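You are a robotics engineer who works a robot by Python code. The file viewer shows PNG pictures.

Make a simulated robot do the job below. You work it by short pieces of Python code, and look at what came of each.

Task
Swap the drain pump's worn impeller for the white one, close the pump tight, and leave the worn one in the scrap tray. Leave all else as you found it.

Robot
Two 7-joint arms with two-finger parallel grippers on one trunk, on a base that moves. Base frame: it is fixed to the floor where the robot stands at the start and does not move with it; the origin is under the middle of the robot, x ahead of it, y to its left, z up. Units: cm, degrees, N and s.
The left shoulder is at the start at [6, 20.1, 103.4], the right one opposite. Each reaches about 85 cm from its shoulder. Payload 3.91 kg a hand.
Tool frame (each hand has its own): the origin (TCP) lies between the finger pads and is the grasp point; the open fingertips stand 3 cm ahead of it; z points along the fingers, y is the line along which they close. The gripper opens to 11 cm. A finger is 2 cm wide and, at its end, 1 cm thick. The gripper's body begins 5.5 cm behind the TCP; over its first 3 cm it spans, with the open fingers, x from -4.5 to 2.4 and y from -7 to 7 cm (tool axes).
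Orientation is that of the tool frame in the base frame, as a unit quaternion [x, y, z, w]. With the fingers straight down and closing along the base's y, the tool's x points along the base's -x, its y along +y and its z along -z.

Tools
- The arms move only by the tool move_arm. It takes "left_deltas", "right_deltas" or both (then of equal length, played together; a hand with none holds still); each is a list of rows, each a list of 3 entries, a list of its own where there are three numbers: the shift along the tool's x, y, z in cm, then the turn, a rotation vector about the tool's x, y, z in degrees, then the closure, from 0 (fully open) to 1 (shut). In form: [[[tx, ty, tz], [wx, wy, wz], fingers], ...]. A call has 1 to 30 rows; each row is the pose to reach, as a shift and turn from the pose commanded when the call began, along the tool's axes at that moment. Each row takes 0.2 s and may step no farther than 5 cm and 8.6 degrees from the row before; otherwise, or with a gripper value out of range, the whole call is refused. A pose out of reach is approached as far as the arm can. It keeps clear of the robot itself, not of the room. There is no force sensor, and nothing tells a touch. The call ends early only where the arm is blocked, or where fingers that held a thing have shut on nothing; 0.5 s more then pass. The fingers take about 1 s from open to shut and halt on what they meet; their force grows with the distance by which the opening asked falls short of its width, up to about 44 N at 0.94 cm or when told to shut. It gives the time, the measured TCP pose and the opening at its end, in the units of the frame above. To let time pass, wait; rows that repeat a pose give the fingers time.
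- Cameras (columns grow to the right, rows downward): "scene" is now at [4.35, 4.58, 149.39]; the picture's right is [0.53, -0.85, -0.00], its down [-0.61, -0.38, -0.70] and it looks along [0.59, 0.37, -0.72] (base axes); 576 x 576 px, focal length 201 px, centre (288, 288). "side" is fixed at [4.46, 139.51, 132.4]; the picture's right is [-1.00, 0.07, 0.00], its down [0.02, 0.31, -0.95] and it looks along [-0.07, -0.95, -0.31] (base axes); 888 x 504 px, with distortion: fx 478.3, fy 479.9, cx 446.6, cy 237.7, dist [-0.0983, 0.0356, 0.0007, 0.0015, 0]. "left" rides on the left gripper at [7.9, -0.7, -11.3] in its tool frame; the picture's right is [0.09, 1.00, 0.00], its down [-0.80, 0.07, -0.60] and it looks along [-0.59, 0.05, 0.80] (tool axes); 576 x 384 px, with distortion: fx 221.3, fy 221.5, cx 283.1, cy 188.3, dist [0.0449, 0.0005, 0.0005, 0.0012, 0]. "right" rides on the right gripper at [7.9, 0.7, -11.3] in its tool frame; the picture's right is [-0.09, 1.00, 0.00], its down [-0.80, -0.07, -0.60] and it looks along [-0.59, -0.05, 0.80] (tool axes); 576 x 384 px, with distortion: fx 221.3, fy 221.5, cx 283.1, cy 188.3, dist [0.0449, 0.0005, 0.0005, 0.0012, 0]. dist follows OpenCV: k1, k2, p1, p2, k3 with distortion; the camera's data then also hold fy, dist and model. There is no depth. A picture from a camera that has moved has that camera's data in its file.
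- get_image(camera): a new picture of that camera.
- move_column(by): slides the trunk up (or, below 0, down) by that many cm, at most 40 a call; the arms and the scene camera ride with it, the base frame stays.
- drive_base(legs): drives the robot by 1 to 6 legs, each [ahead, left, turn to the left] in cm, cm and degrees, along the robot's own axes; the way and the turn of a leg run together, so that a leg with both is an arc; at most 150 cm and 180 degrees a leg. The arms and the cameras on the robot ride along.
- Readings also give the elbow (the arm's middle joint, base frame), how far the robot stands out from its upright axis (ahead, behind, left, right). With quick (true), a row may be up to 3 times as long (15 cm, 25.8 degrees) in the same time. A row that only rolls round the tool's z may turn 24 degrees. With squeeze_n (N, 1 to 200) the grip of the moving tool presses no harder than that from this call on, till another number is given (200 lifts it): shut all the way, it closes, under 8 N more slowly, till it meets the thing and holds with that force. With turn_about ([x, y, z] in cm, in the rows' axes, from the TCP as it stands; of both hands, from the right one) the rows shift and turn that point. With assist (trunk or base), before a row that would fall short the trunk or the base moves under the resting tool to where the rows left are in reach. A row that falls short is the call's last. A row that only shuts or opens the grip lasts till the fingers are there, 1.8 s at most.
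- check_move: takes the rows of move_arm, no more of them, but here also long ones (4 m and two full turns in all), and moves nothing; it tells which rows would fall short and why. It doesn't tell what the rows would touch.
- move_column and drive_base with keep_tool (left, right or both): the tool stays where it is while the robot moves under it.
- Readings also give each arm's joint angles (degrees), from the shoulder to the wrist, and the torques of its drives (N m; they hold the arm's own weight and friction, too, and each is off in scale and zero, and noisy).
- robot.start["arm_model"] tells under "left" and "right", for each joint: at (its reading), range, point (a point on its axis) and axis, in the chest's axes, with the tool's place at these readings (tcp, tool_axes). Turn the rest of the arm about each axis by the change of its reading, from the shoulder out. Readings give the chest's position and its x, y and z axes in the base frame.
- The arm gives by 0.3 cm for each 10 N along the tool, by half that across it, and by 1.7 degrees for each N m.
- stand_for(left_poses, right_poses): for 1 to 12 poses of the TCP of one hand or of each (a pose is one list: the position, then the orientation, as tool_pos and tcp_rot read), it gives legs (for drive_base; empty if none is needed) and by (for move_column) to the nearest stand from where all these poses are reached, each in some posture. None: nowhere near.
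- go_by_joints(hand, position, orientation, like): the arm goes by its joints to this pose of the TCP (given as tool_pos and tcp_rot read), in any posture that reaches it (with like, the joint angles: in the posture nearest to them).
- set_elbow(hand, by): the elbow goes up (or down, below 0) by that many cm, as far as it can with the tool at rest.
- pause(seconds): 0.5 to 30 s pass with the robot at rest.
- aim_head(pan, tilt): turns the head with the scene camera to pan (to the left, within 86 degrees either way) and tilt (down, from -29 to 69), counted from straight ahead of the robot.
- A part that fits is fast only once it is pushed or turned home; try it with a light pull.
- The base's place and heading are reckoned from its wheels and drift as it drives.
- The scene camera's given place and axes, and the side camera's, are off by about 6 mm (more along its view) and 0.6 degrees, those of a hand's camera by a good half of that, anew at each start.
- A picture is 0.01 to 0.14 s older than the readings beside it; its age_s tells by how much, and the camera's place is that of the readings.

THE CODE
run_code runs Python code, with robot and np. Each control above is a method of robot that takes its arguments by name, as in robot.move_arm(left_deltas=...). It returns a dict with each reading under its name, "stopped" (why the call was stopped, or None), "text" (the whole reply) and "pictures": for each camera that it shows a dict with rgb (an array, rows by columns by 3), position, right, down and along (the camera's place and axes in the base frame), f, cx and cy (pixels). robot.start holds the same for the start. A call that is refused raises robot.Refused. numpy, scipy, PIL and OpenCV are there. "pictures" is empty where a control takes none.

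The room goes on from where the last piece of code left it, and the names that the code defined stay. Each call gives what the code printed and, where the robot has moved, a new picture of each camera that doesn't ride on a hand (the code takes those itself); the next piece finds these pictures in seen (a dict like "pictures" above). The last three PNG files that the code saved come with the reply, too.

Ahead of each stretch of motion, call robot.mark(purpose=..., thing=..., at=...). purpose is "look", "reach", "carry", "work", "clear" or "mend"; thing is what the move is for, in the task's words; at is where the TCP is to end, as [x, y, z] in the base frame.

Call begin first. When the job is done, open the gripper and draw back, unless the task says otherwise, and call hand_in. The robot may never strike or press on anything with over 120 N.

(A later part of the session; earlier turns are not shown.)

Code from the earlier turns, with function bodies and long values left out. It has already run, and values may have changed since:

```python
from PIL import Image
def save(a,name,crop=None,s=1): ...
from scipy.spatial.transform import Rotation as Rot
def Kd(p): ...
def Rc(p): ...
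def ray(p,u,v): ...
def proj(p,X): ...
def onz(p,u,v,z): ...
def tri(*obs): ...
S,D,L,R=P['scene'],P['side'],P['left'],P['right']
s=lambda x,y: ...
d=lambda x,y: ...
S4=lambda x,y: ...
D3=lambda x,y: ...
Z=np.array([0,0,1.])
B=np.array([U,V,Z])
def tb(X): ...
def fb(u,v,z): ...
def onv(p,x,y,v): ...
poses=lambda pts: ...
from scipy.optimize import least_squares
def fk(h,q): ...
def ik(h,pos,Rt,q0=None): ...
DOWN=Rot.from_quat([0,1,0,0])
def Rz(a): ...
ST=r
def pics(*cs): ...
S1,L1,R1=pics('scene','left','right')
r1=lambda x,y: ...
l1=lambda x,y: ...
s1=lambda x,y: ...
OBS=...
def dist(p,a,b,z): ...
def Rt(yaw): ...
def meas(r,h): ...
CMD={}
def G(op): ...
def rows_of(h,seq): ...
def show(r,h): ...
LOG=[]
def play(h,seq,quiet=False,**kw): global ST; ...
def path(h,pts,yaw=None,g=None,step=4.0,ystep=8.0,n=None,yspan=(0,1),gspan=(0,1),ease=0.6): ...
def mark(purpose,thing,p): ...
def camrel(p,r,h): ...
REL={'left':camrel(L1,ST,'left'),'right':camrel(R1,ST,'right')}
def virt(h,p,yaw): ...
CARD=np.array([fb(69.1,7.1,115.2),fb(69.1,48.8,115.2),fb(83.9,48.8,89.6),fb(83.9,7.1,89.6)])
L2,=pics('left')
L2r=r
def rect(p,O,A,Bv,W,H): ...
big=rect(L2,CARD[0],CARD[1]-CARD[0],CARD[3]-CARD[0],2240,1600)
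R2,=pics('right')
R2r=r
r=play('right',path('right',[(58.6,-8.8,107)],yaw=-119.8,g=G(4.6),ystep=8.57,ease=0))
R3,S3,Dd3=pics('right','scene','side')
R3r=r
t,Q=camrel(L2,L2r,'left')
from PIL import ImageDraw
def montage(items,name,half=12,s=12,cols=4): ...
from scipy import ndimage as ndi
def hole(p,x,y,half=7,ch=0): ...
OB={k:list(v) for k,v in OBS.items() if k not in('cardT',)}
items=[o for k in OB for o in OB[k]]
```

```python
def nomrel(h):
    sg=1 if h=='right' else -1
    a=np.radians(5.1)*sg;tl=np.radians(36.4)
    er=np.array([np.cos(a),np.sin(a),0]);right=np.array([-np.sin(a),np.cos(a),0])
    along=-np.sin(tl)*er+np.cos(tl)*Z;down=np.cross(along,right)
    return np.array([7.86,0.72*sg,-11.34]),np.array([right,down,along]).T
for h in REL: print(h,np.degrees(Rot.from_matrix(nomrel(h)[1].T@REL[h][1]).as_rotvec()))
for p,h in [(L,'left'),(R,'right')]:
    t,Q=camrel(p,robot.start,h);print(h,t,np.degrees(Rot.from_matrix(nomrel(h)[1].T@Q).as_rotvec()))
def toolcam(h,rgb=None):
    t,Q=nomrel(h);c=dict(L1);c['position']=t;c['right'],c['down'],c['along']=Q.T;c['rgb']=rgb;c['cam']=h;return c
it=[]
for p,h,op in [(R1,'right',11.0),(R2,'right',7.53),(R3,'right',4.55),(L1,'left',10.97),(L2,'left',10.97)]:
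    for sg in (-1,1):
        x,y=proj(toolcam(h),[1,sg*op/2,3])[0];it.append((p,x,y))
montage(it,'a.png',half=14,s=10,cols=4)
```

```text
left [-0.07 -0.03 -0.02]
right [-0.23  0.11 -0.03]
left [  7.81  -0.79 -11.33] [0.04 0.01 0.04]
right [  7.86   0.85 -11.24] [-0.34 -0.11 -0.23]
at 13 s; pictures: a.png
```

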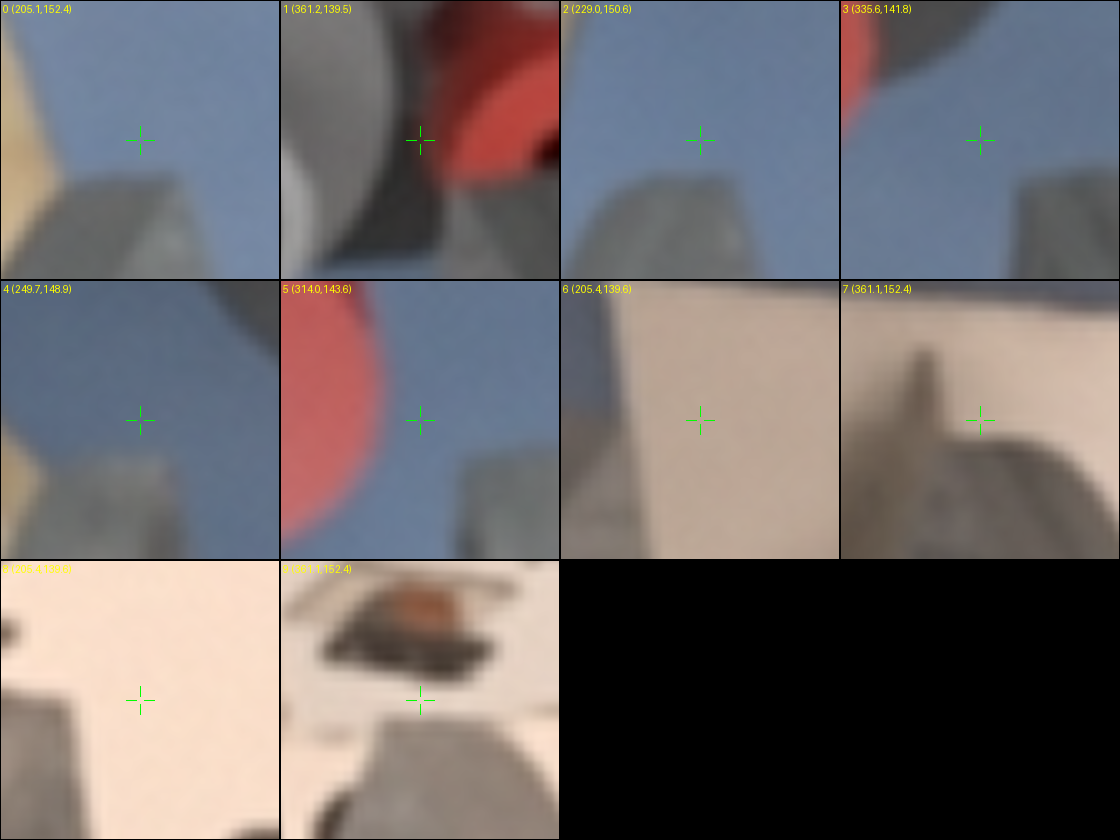

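```python
for p,c in [(R1,'right'),(R2,'right'),(R3,'right'),(L1,'left'),(L2,'left'),(S1,'scene'),(S3,'scene'),(D,'side'),(Dd3,'side')]: p['cam']=c
def pics(*cs):
    out=[]
    for c in cs:
        p=robot.get_image(camera=c)['pictures'][c];p['cam']=c;p['st']={k:v for k,v in ST.items() if k!='pictures'};out.append(p)
    return out
TIP=[('right',[1,-5.5,3],208.9,155.7),('right',[1,5.5,3],363.7,143.9),('right',[1,-3.765,3],232.3,154.0),('right',[1,3.765,3],339.2,145.6),('right',[1,-2.29,3],252.5,152.4),('right',[1,2.29,3],318.0,147.3),
('left',[1,-5.5,3],198.5,139.7),('left',[1,5.5,3],357.3,154.0)]
OB['inlet'][3]=(R2,346,81.6);OB['inlet'][4]=(R3,246.4,84.6)
OB['pFL'][2]=(R2,404.6,9.2);OB['pNR'][3]=(R2,264.9,101.4);OB['pNL'][3]=(R3,169.5,18)
OB['pNR'][2]=(S1,386.4,392.0);OB['pFL'][0]=(L1,182.4,124)
OB['matNR'][1]=(S1,446.2,447.5)
OB['nutL'].append(r1(775,531))
CAL={c:np.zeros(6) for c in ['left','right','scene','side']}
def corr(p,x=None,e=None):
    x=CAL[p['cam']] if x is None else x
    if e is not None: x=x+e
    M=Rc(p);c=dict(p);c['position']=p['position']+M@x[:3];M2=M@Rot.from_rotvec(np.radians(x[3:])).as_matrix()
    c['right'],c['down'],c['along']=M2.T;return c
def BA(OB,verbose=True,extra=None):
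    names=list(OB);cams=list(CAL);ims=[]
    for k in names:
        for o in OB[k]:
            if not any(o[0] is q for q in ims): ims.append(o[0])
    idx={id(q):i for i,q in enumerate(ims)}
    x0=np.r_[np.concatenate([CAL[c] for c in cams]),np.concatenate([tri(*OB[k])[0] for k in names]),np.zeros(6*len(ims))]
    nc=6*len(cams);npn=3*len(names)
    def f(x,rep=False):
        C={c:x[6*i:6*i+6] for i,c in enumerate(cams)};X=x[nc:nc+npn].reshape(-1,3);E=x[nc+npn:].reshape(-1,6)
        pc=[corr(q,C[q['cam']],E[i]) for i,q in enumerate(ims)];res=[]
        for k,Xk in zip(names,X):
            rr=[proj(pc[idx[id(p)]],Xk)[0]-[u,v] for p,u,v in OB[k]]
            if rep: print(k,tb(Xk),np.round(np.linalg.norm(rr,axis=1),1))
            res+=[q/0.4 for q in rr]
        for h,Xt,u,v in TIP:
            q=proj(corr(toolcam(h),C[h]),Xt)[0]-[u,v];res.append(q/[0.5,0.8])
            if rep and verbose>1: print(h,Xt,q)
        for c in cams:
            sc=1 if c in('scene','side') else 0.55
            res.append(C[c]/(np.array([.45,.45,.7,.5,.5,.5])*sc))
        res.append((E/[.03,.03,.03,.1,.1,.1]).ravel())
        if extra: res.append(extra({k:tb(Xk) for k,Xk in zip(names,X)}))
        return np.concatenate(res)
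    s_=least_squares(f,x0,loss='soft_l1',f_scale=2)
    if verbose: f(s_.x,True)
    cov=np.linalg.inv(s_.jac.T@s_.jac);sd=np.sqrt(np.diag(cov))
    for i,c in enumerate(cams):
        CAL[c]=s_.x[6*i:6*i+6];print(c,CAL[c],sd[6*i:6*i+6])
    print('sd first pt',sd[nc:nc+3],'cost',s_.cost)
    return {k:tb(X) for k,X in zip(names,s_.x[nc:nc+npn].reshape(-1,3))}
ex=lambda X:np.r_[(X['nutR'][2]-X['nutL'][2])/.03,((X['nutR']+X['nutL'])/2-X['inlet'])[0]/.05,(X['pNR'][2]-X['pNL'][2])/.05,(X['pFL'][2]-X['pNL'][2])/.05]
PT=BA(OB,2,ex)
```

```text
nutR [ 59.03  -9.11 100.71] [0.2 0.1 0.3 0.1 0.1]
nutL [ 59.03   1.7  100.7 ] [0.2 0.3 0.2 0.2]
inlet [ 59.01  -3.3  102.14] [0.2 0.2 0.1 0.2 0.1]
imp [77.71 -7.91 91.33] [0.1 0.1 0.1 0.1]
pNR [ 53.57 -11.21  89.99] [0.2 0.4 0.2 0.4]
pNL [53.58  4.73 89.97] [0.1 0.3 0.2 0.1]
pFL [64.41  4.68 89.97] [0.7 0.1 0.3]
cardB [64.75  7.05 89.23] [0.  0.1]
earNR [ 57.8  -10.31  96.29] [0.2 0.2 0. ]
earNL [57.84  3.01 96.05] [0.3 0.4 0.3]
matNR [ 48.56 -27.97  88.99] [0. 0.]
right [1, -5.5, 3] [0.21 0.22]
right [1, 5.5, 3] [ 0.65 -0.27]
right [1, -3.765, 3] [0.47 0.15]
right [1, 3.765, 3] [-0.5   0.17]
right [1, -2.29, 3] [0.53 0.2 ]
right [1, 2.29, 3] [-0.65  0.22]
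left [1, -5.5, 3] [0.06 0.02]
left [1, 5.5, 3] [ 0.18 -0.06]
left [ 0.27 -0.11  0.26 -0.    0.33 -0.38] [0.05 0.06 0.06 0.15 0.12 0.14]
right [-0.07 -0.18 -0.09  0.24 -0.55 -0.26] [0.05 0.05 0.06 0.15 0.15 0.14]
scene [-0.16 -0.18 -0.79  0.01 -0.13  0.12] [0.33 0.33 0.37 0.28 0.29 0.27]
side [-0.  0. -0. -0.  0.  0.] [0.45 0.45 0.7  0.5  0.5  0.5 ]
sd first pt [0.04 0.05 0.09] cost 17.54934522414726
at 13 s; pictures: none, as the robot has not moved
```

```python
def circ(u,v,z,rad,n=72):
    a=np.linspace(0,2*np.pi,n);return np.array([fb(u+rad*np.cos(t),v+rad*np.sin(t),z) for t in a])
def overlay(p,curves,crop,s,name=None,cal=True):
    q=corr(p) if cal else p
    im=Image.fromarray(p['rgb']).crop(crop);im=im.resize((int(im.width*s),int(im.height*s)),Image.BICUBIC);dr=ImageDraw.Draw(im)
    cols=[(0,255,0),(255,255,0),(0,255,255),(255,0,255),(255,255,255),(0,0,255)]
    for i,c in enumerate(curves):
        xy=(proj(q,c)-crop[:2])*s
        for x,y in xy: dr.ellipse([x-.8,y-.8,x+.8,y+.8],fill=cols[i%6])
    if name: im.save(name)
    return im
def nutc(u,v,zt): return [circ(u,v,zt,1.5),circ(u,v,zt-1.2,1.5),circ(u,v,zt-4.6,0.9)]
cv_=nutc(59.03,-9.11,100.71)+nutc(59.03,1.7,100.71)+[circ(59.01,-3.3,102.14,1.5),circ(59.01,-3.3,99.4,1.5),circ(59.01,-3.3,99.4,3.25),circ(59.01,-3.3,95.7,3.25)]
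overlay(L1,cv_,(15,45,175,155),7,'a.png');overlay(R1,cv_,(270,90,400,185),8,'b.png');overlay(R3,cv_,(160,0,350,170),6,'c.png')
```

```text
at 13 s; pictures: a.png, b.png, c.png
```

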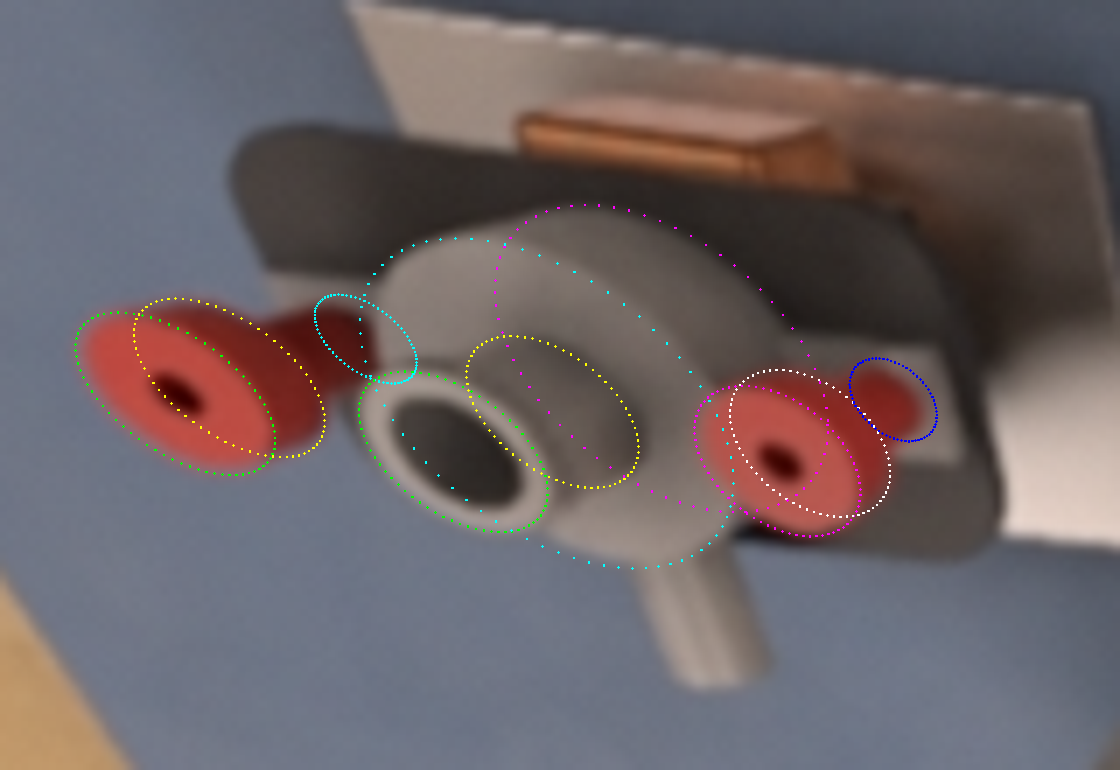

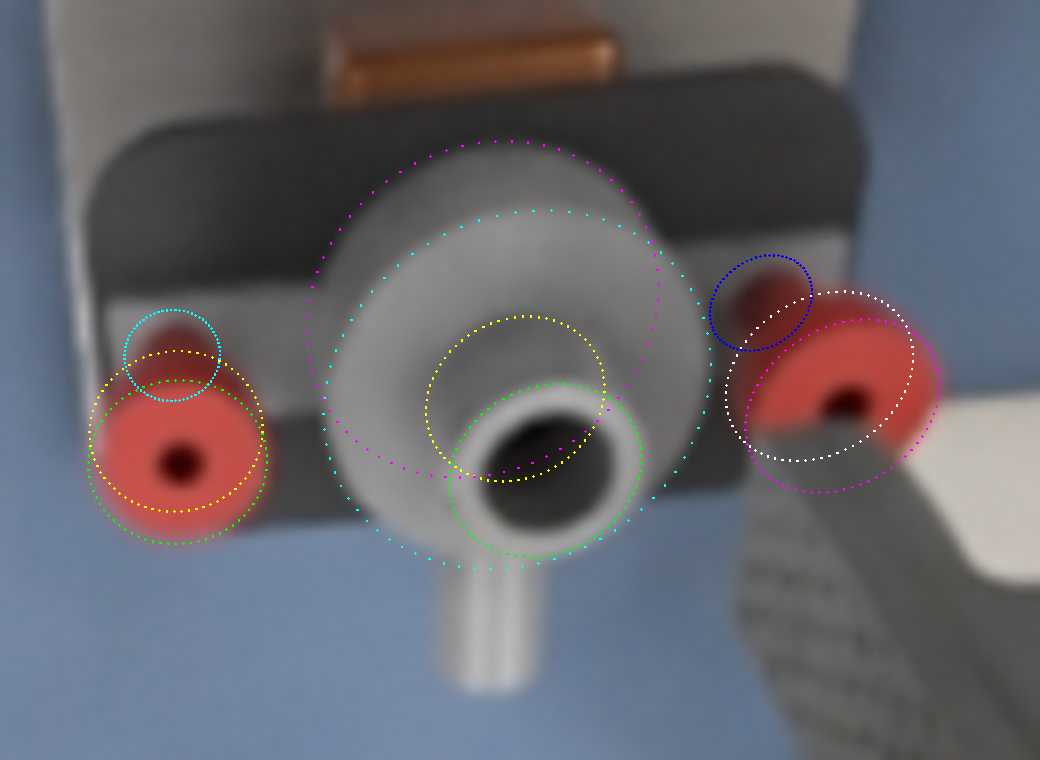

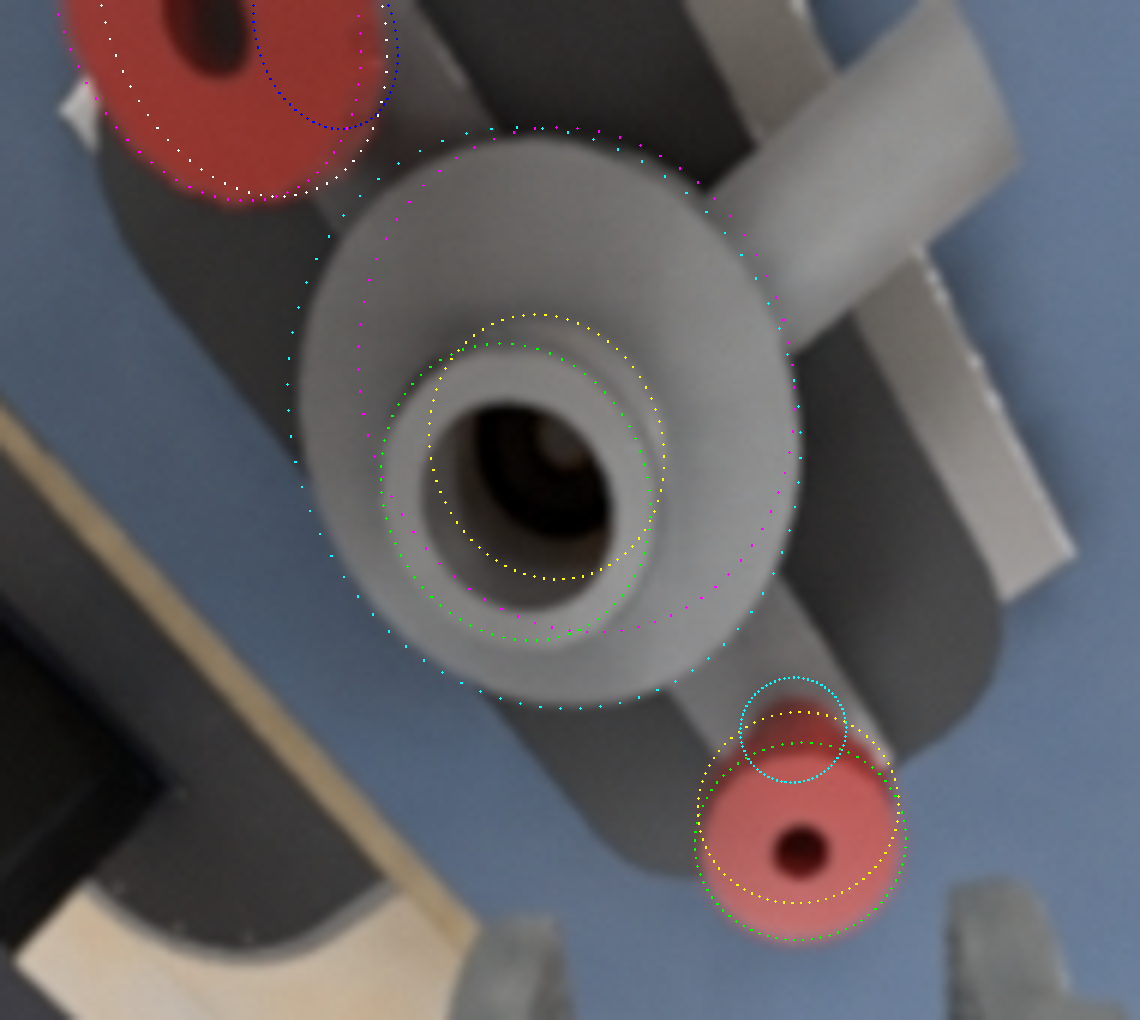

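```python
tc=corr(toolcam('right'))
def onx(p,u,v,x):
    o,r=ray(p,u,v);return o+r*(x-o[0])/r[0]
for x,y in [(592,686),(640,680),(668,700),(692,782),(737,787),(770,870),(835,1035),(263,715),(205,720),(170,820),(125,833),(35,1050)]:
    print((x,y),onx(tc,200+x/5,10+y/5,1.0))
def campose(p):
    h=p['cam'];t,Q=nomrel(h);Rm=Rc(p)@Q.T;pos=p['position']-Rm@t
    e=(Rz(-17.9)*Rot.from_matrix(Rm)*DOWN.inv()).as_matrix()[:,0]
    return tb(pos),round(float(np.degrees(np.arctan2(e[1],e[0]))),2),np.degrees((B@Rm[:,2])[:2])
for p in [R1,R2,R3,L1,L2]: print(campose(p))
```

```text
(592, 686) [1.   2.37 3.04]
(640, 680) [1.   3.04 3.1 ]
(668, 700) [1.   3.32 2.43]
(692, 782) [1.   3.23 0.26]
(737, 787) [1.   3.72 0.08]
(770, 870) [ 1.    3.69 -1.63]
(835, 1035) [ 1.    3.63 -4.13]
(263, 715) [ 1.   -2.31  2.94]
(205, 720) [ 1.   -3.15  2.92]
(170, 820) [ 1.   -3.15  0.27]
(125, 833) [ 1.   -3.67  0.04]
(35, 1050) [ 1.   -3.68 -3.72]
(array([ 53.84,  -9.5 , 116.67]), -0.09, array([-0.01, -0.03]))
(array([ 56.12,  -9.12, 112.01]), -59.9, array([-0.03, -0.12]))
(array([ 58.45,  -8.86, 107.12]), -119.8, array([-0.18, -0.2 ]))
(array([ 54.4 ,  23.51, 122.37]), -0.18, array([-0.04, -0.01]))
(array([ 74.99,  27.94, 122.66]), 166.75, array([-0.42,  0.16]))
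at 13 s; pictures: none, as the robot has not moved
```

```python
NR=np.array([59.03,-9.11]);NL=np.array([59.03,1.70]);PC=np.array([59.02,-3.3])
mark('reach','right thumb nut of the pump',(59.03,-9.11,102.6))
r=play('right',path('right',[(59.12,-9.07,104.8),(59.12,-9.07,102.52)],yaw=-128,g=G(3.9),step=1.5))
R4,=pics('right');print(campose(R4))
o=hole(R4,*proj(corr(R4),fb(59.03,-9.11,100.71))[0],11);print(o[1:],tb(onz(corr(R4),o[1],o[2],100.71)))
overlay(R4,nutc(59.03,-9.11,100.71),(200,90,380,240),6,'a.png')
```

```text
right t 14.2 pos [ 58.75  -9.17 102.55] yaw -127.9 tilt [0.08 0.14] open 3.95 | cmd [ 59.12  -9.07 102.52] -128.0 | q [-38.1, 29.2, -17.8, 104.1, -12.0, 55.8, 157.0] tq [-3.95, -8.9, 0.82, -5.82, 0.07, 0.06, -0.03] stop None
(array([ 58.79,  -9.2 , 102.54]), -127.83, array([-0.03, -0.04]))
(np.float64(287.4076602262524), np.float64(170.10670002896913)) [ 58.9   -9.22 100.71]
at 14 s; pictures: scene, side, a.png
```

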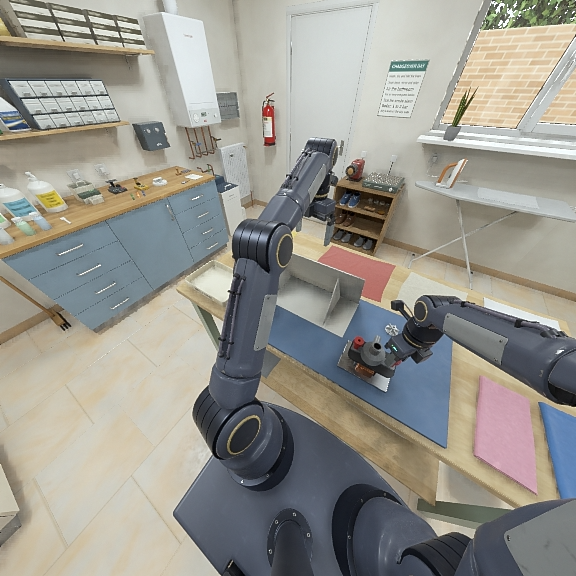

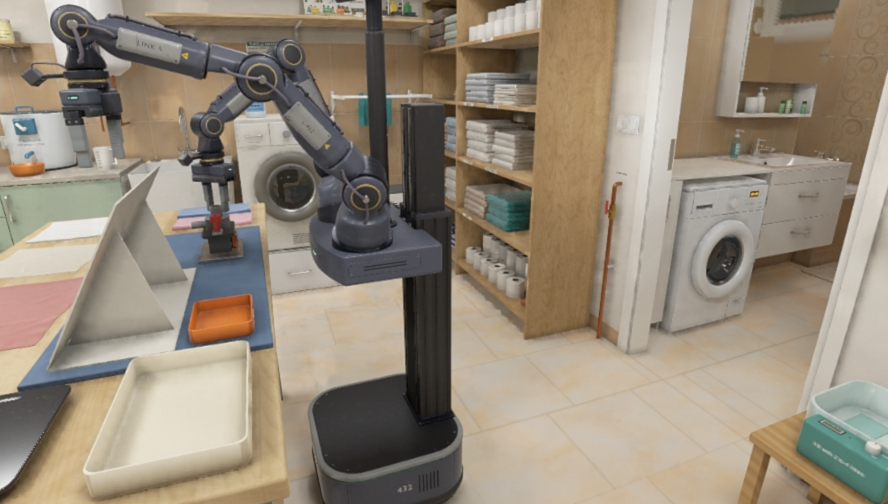

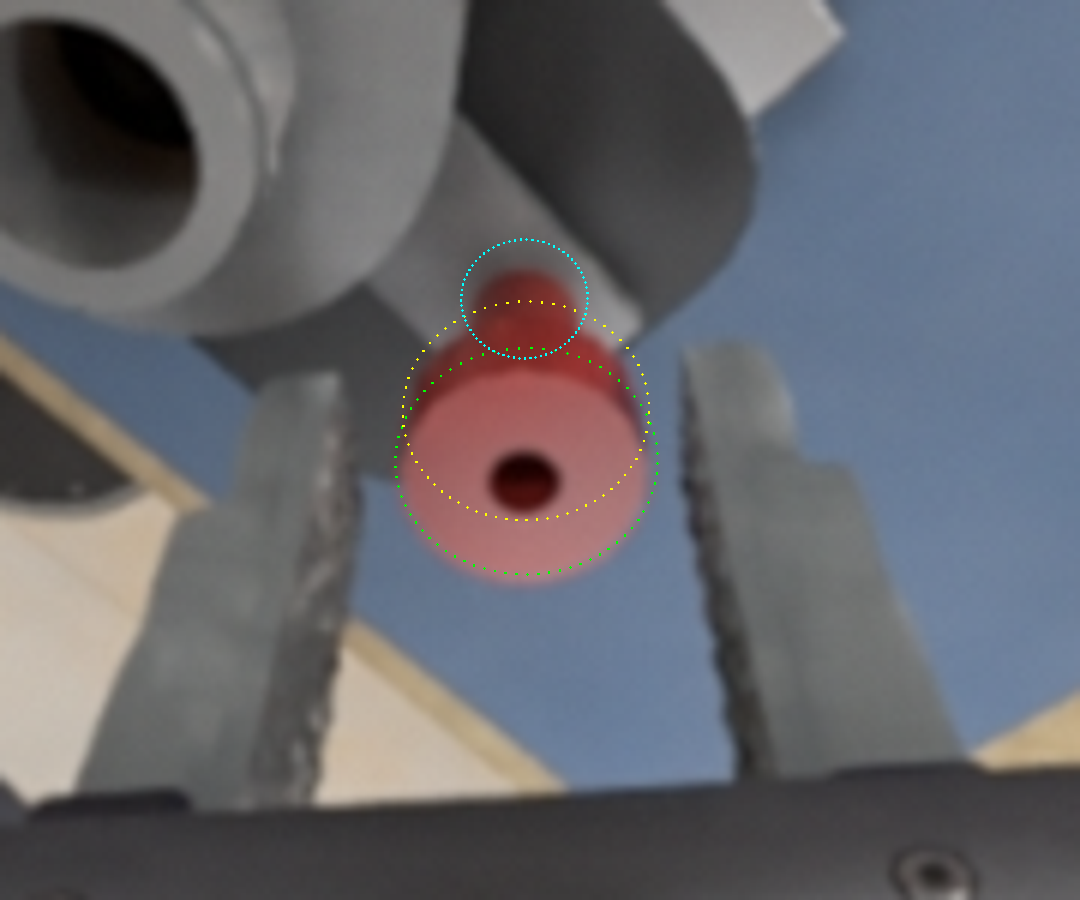

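```python
def hold(h,g,n=1): c=CMD[h];return [(c['p'].copy(),c['yaw'],g)]*n
def roll(h,yaw,step=23.9,g=None,y0=None):
    c=CMD[h];y0=c['yaw'] if y0 is None else y0;n=int(np.ceil(abs(yaw-y0)/step));g=c['g'] if g is None else g
    return [(c['p'].copy(),y0+(yaw-y0)*(i+1)/n,g) for i in range(n)]
c=CMD['right'];p=c['p']+[0.13,0,0]
r=play('right',[(p,c['yaw'],G(3.5)),(p,c['yaw'],1.0)],squeeze_n=35)
R5,=pics('right');print(campose(R5))
def nutsee(p,zt,guess=(287,170)):
    o=hole(p,*guess,11);o=hole(p,o[1],o[2],11);X=tb(onz(corr(p),o[1],o[2],zt));cp=campose(p)
    print('hole px %.2f %.2f'%(o[1],o[2]),'at',X,'tool',cp[0],cp[1],'off',X-cp[0]);return o
nutsee(R5,100.71)
mark('work','unscrew the right thumb nut',(59.0,-9.15,102.6))
r=play('right',roll('right',-120,8.5)+roll('right',-40,20,y0=-120))
R6,=pics('right');nutsee(R6,100.71)
overlay(R5,nutc(59.03,-9.11,100.71),(200,90,380,240),5,'a.png');overlay(R6,cv_,(200,0,500,240),4,'b.png')
```

```text
right t 15.1 pos [ 58.86  -9.04 102.59] yaw -128.0 tilt [-0.36  0.01] open 2.64 | cmd [ 59.25  -9.07 102.52] -128.0 | q [-37.9, 29.6, -17.8, 103.4, -11.8, 56.5, 156.9] tq [-4.07, -9.1, 0.66, -6.12, -0.2, -0.74, -0.02] stop None
(array([ 58.99,  -9.1 , 102.77]), -128.0, array([-0.28, -0.03]))
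hole px 285.98 170.62 at [ 58.89  -9.19 100.71] tool [ 58.99  -9.1  102.77] -128.0 off [-0.1  -0.09 -2.06]
right t 16.6 pos [ 58.92  -9.02 102.62] yaw -40.0 tilt [-0.11 -0.2 ] open 2.64 | cmd [ 59.25  -9.07 102.52] -40.0 | q [-24.2, 28.5, 0.5, 103.5, -21.9, 58.7, 77.6] tq [-4.45, -8.67, 2.54, -4.78, 0.38, 0.06, -0.07] stop None
hole px 286.02 170.71 at [ 59.1   -9.1  100.71] tool [ 59.04  -9.03 102.71] -39.8 off [ 0.06 -0.08 -2.  ]
at 17 s; pictures: scene, side, a.png, b.png
```

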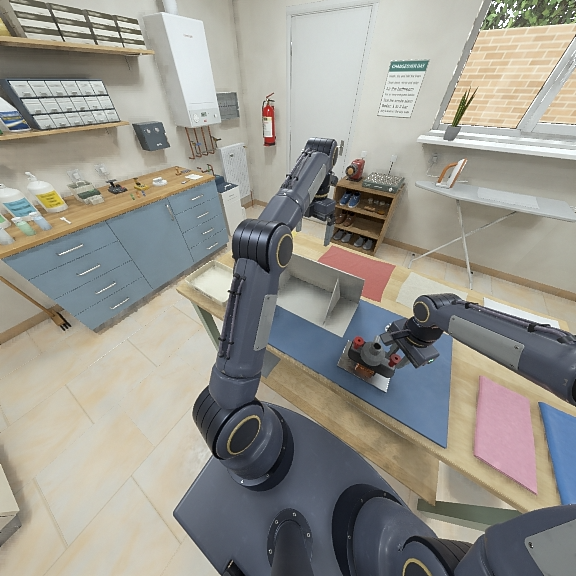

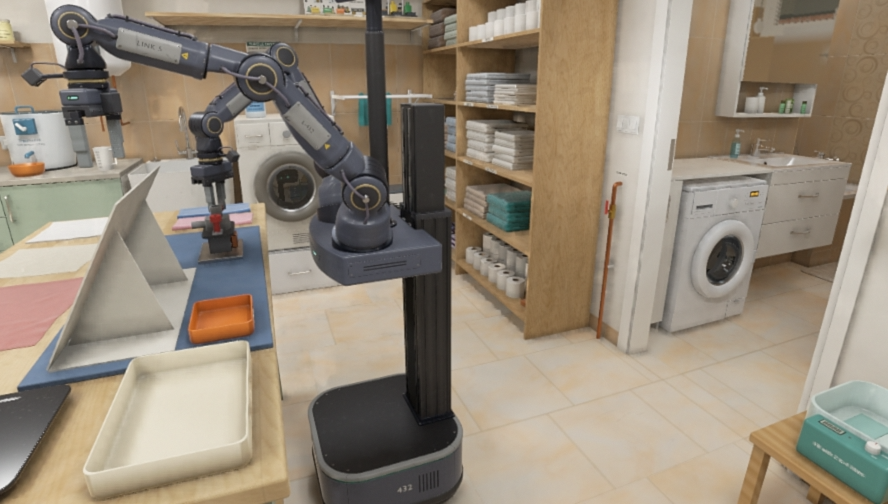

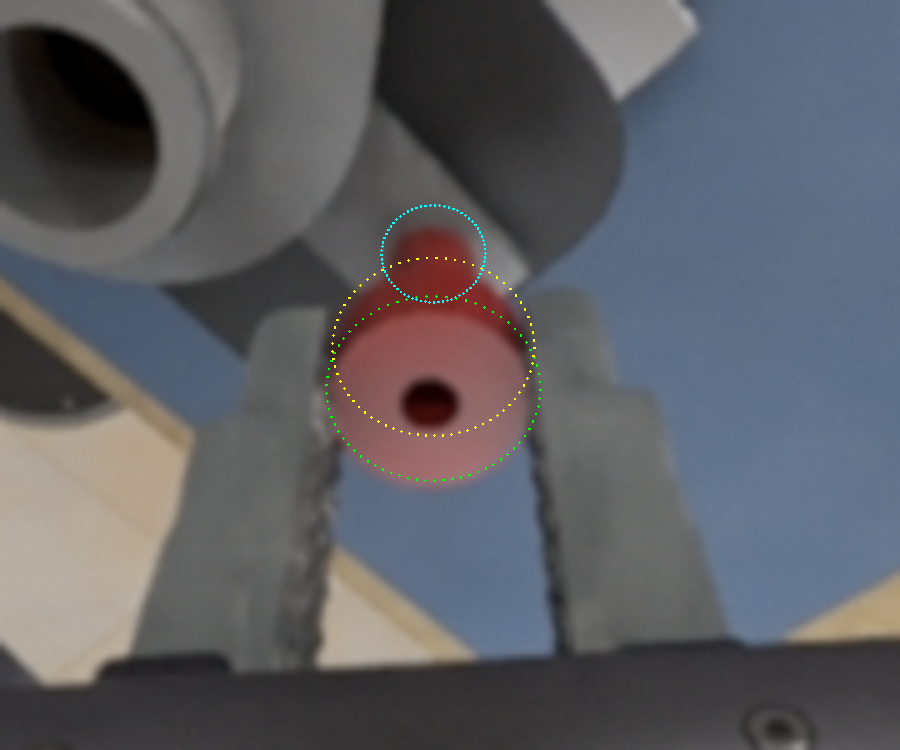

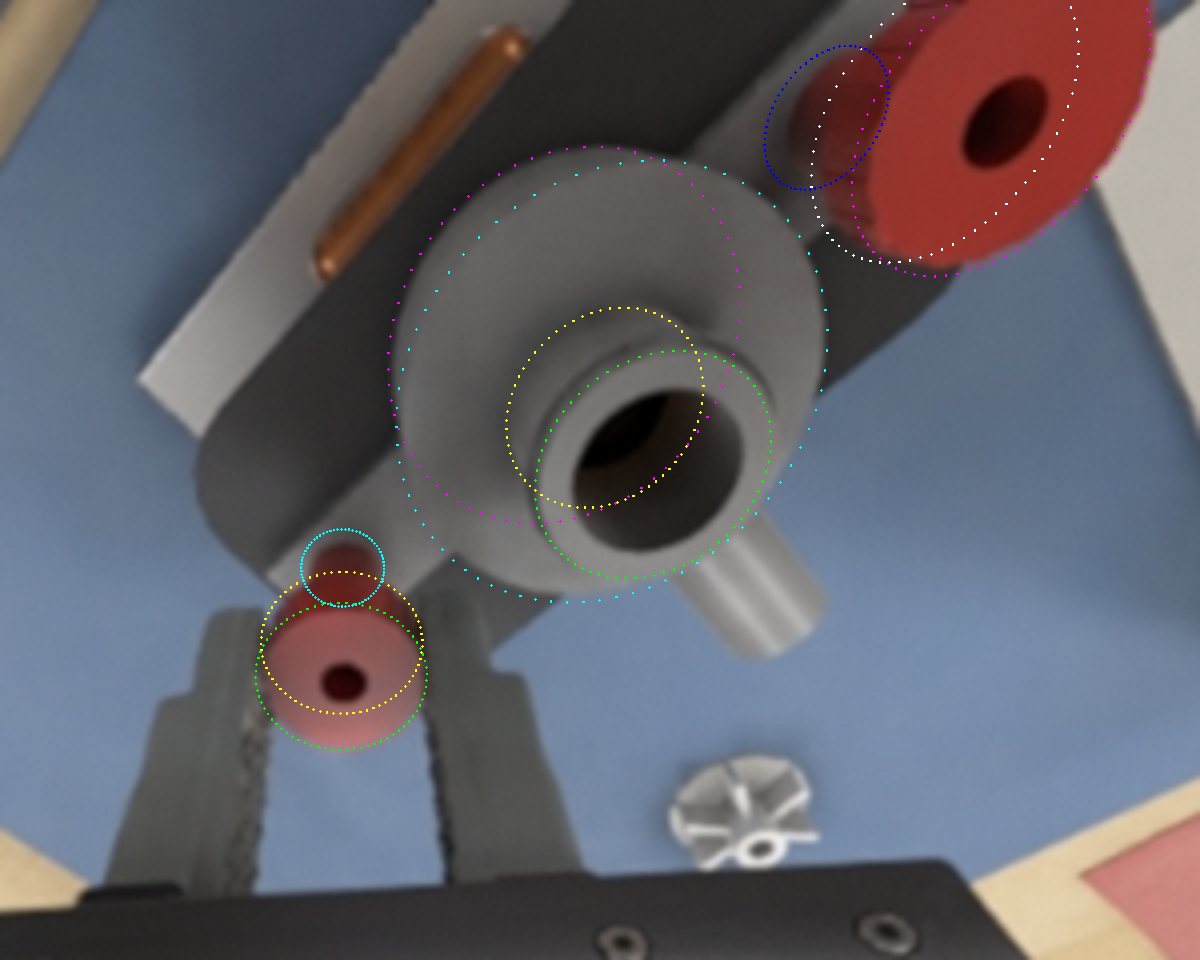

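```python
r=play('right',roll('right',198))
R7,=pics('right');nutsee(R7,100.71)
overlay(R7,cv_,(60,0,400,240),3.5,'a.png')
Dd7,=pics('side');save(Dd7['rgb'],'b.png',(180,170,260,265),9)
```

```text
right t 19.0 pos [ 58.84  -9.13 102.69] yaw -161.8 tilt [-0.11 -0.  ] open 2.64 | cmd [ 59.25  -9.07 102.52] 198.0 | q [11.6, 37.9, 49.7, 103.4, -47.3, 72.0, -139.9] tq [-3.97, -10.09, 3.39, -5.09, -0.63, -0.49, -0.08] stop None
hole px 285.99 170.73 at [ 58.82  -9.08 100.71] tool [ 58.93  -9.06 102.71] -161.66 off [-0.11 -0.02 -2.  ]
at 19 s; pictures: scene, side, a.png, b.png
```

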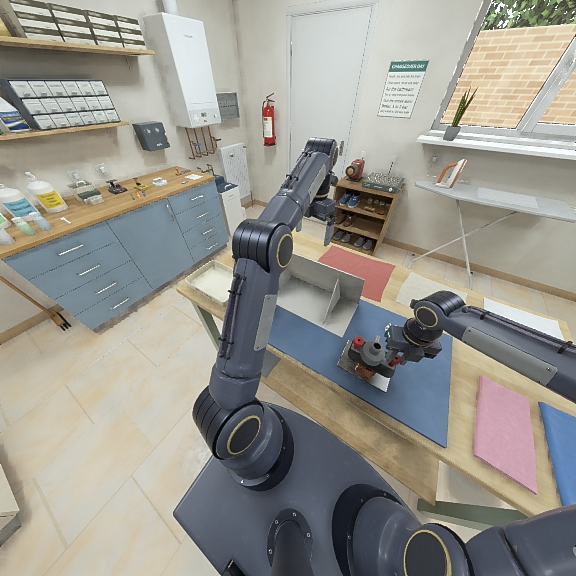

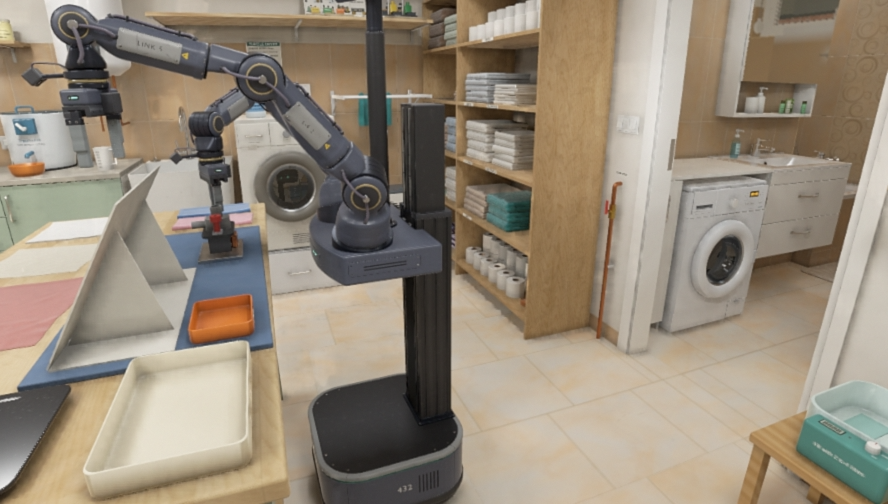

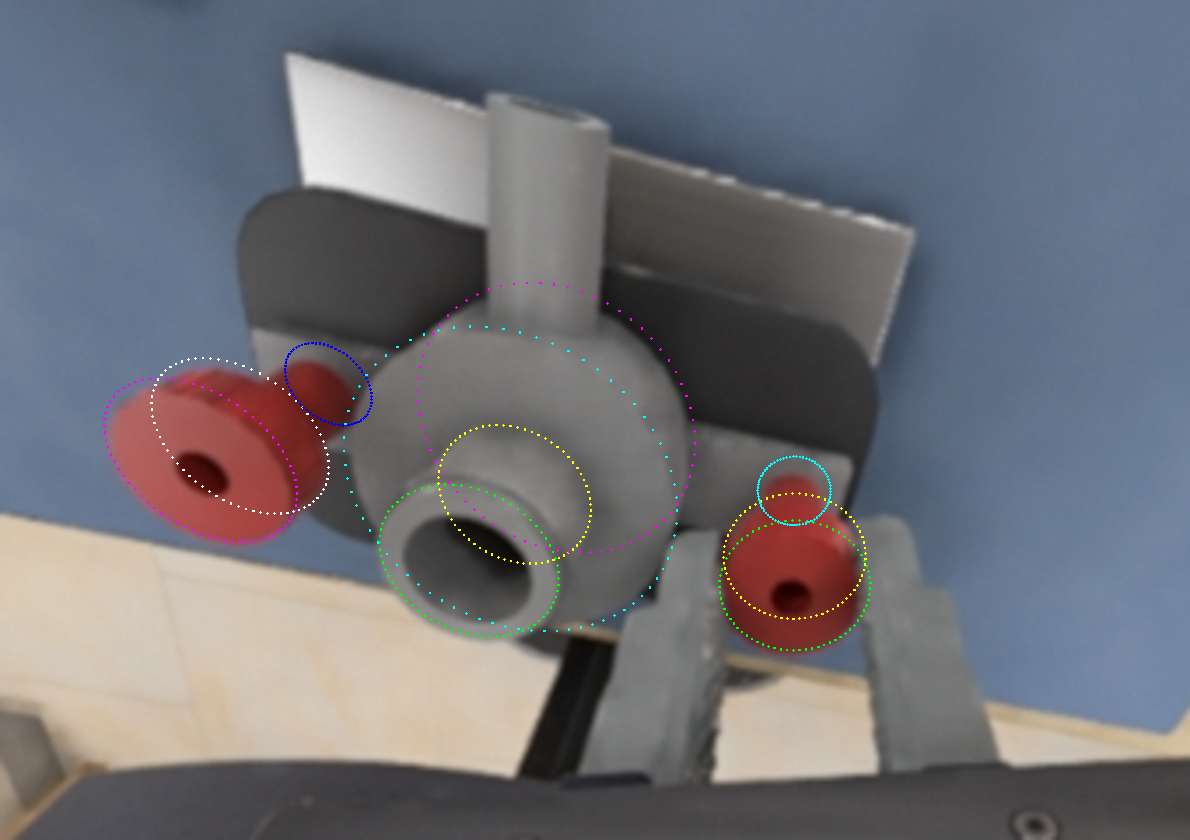

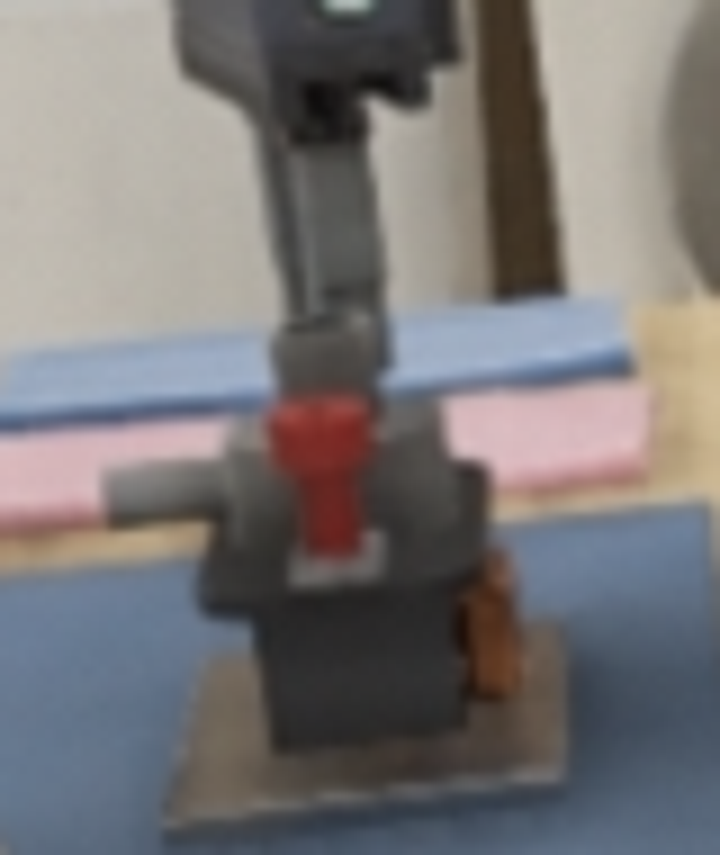

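```python
c=CMD['right'];p0=c['p'].copy()
r=play('right',[(p0+[0,0,0.15*(i+1)+0.05],198+8*(i+1),1.0) for i in range(3)])
R8,=pics('right');nutsee(R8,100.8)
```

```text
right t 19.9 pos [ 58.85  -9.14 102.7 ] yaw -137.8 tilt [-0.14  0.09] open 2.68 | cmd [ 59.25  -9.07 103.02] 222.0 | q [14.2, 39.6, 54.0, 103.7, -49.7, 73.9, -161.9] tq [-4.98, -15.13, 5.82, -6.02, -0.46, 0.32, -0.03] stop None
hole px 286.03 170.42 at [ 59.    -9.03 100.8 ] tool [ 59.05  -9.   102.78] -137.64 off [-0.05 -0.04 -1.98]
at 20 s; pictures: scene, side
```

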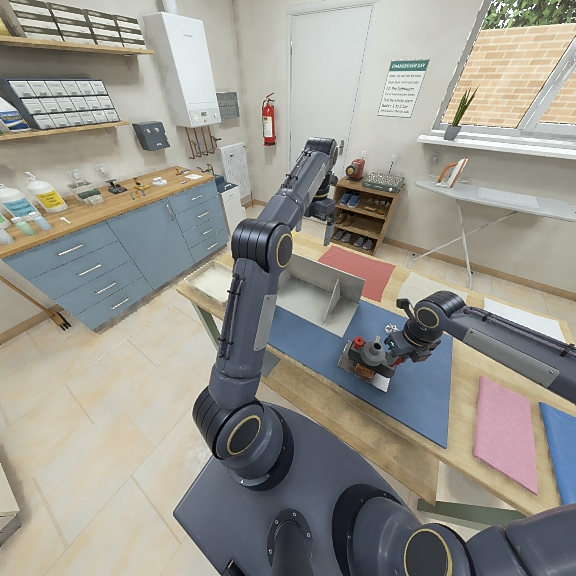

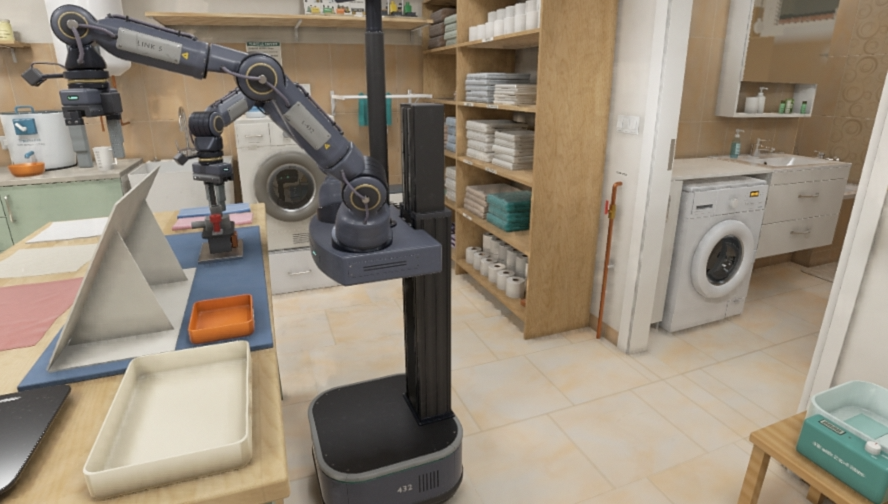

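```python
def rollseq(p,y0,y1,g,step=23.9):
    n=int(np.ceil(abs(y1-y0)/step));return [(np.array(p,float),y0+(y1-y0)*(i+1)/n,g) for i in range(n)]
def unscrew(p,ya,yb,zt,op=3.8,pull=0.4):
    p=np.array(p,float);c=CMD['right']
    r=play('right',[(p,c['yaw'],G(op)),(p,c['yaw'],G(op))]+rollseq(p,c['yaw'],ya,G(op))+[(p,ya,1.0)])
    if r['stopped']: return
    q,=pics('right');nutsee(q,zt)
    r=play('right',rollseq(p,ya,yb-16,1.0)+[(p+[0,0,pull/2],yb-8,1.0),(p+[0,0,pull],yb,1.0)])
    q,=pics('right');nutsee(q,zt+.1);return q
R9=unscrew((59.25,-9.1,102.66),-130,222,100.8)
overlay(R9,cv_,(60,0,400,240),3.5,'a.png')
```

```text
right t 24.8 pos [ 58.86  -9.15 102.7 ] yaw -130.1 tilt [-0.22 -0.06] open 2.67 | cmd [ 59.25  -9.1  102.66] -130.0 | q [-38.1, 29.4, -17.8, 103.3, -11.8, 56.8, 159.0] tq [-3.99, -9.5, 0.77, -6.98, -0.29, -0.61, -0.04] stop None
hole px 285.97 170.38 at [ 59.05  -9.1  100.8 ] tool [ 59.06  -9.1  102.68] -130.11 off [-0.01  0.   -1.88]
right t 28.6 pos [ 58.89  -9.12 102.83] yaw -137.8 tilt [-0.22 -0.05] open 2.67 | cmd [ 59.25  -9.1  103.06] 222.0 | q [14.8, 40.2, 55.0, 103.4, -50.1, 74.7, -161.6] tq [-4.5, -13.74, 5.22, -6.61, -0.85, 0.09, -0.06] stop None
hole px 285.99 170.19 at [ 58.84  -9.28 100.9 ] tool [ 58.98  -9.18 103.06] -137.79 off [-0.14 -0.1  -2.16]
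at 29 s; pictures: scene, side, a.png
```

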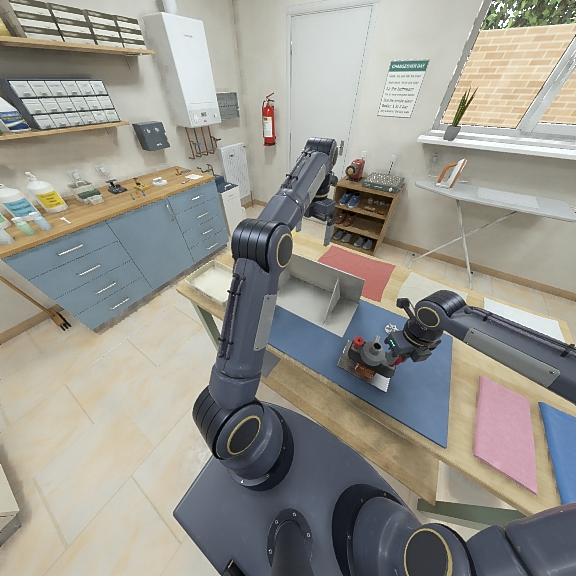

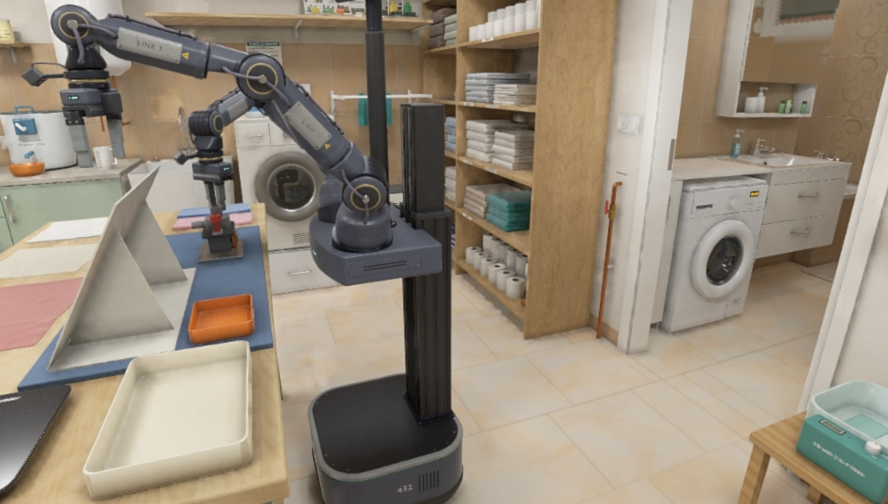

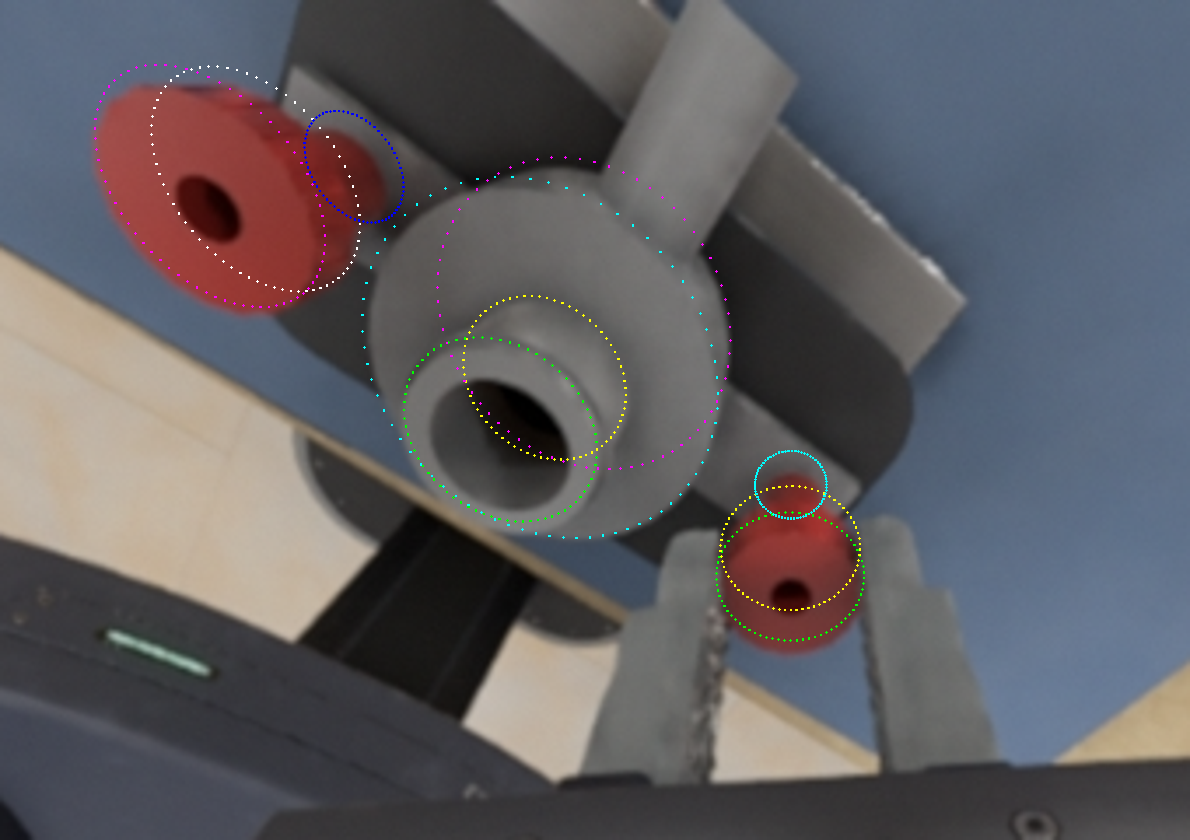

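```python
def repose(p,st,w=0.5):
    h=p['cam']
    if h not in('left','right'): return p
    if 'raw' not in p: p['raw']=(np.array(p['position']),Rc(p))
    t,Q=nomrel(h);Rm_c=Rot.from_matrix(p['raw'][1]@Q.T);pos_c=p['raw'][0]-Rm_c.apply(t)
    Rm_t=Rot.from_quat(st[h+'_tcp_rot']);Rm=Rm_t*Rot.from_rotvec((Rm_t.inv()*Rm_c).as_rotvec()*w)
    pos=0.9*np.array(st[h+'_tool_pos'])+0.1*pos_c
    p['position']=pos+Rm.apply(t);p['right'],p['down'],p['along']=(Rm.as_matrix()@Q).T;return p
def pics(*cs):
    out=[]
    for c in cs:
        p=robot.get_image(camera=c)['pictures'][c];p['cam']=c;p['st']={k:v for k,v in ST.items() if k!='pictures'};out.append(repose(p,ST))
    return out
R10=unscrew((59.25,-9.1,102.79),-130,222,100.95)
overlay(R10,cv_,(60,0,400,240),3.5,'a.png')
```

```text
right t 33.3 pos [ 59.01  -9.23 103.  ] yaw -130.1 tilt [-0.19 -0.17] open 2.67 | cmd [ 59.25  -9.1  102.79] -130.0 | q [-38.5, 29.5, -18.1, 103.0, -11.8, 57.2, 159.0] tq [-3.23, -8.31, 0.63, -5.82, -0.1, -0.13, -0.04] stop None
hole px 286.12 171.24 at [ 58.89  -9.33 100.95] tool [ 59.01  -9.2  102.99] -130.04 off [-0.12 -0.13 -2.04]
right t 37.1 pos [ 59.    -9.19 102.93] yaw -137.8 tilt [-0.14  0.09] open 2.66 | cmd [ 59.25  -9.1  103.19] 222.0 | q [14.7, 40.0, 55.1, 103.3, -49.9, 74.8, -161.7] tq [-4.06, -13.6, 4.93, -4.76, -0.26, 0.85, -0.06] stop None
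hole px 286.27 170.99 at [ 58.96  -9.22 101.05] tool [ 59.    -9.18 102.95] -137.8 off [-0.04 -0.04 -1.9 ]
at 37 s; pictures: scene, side, a.png
```

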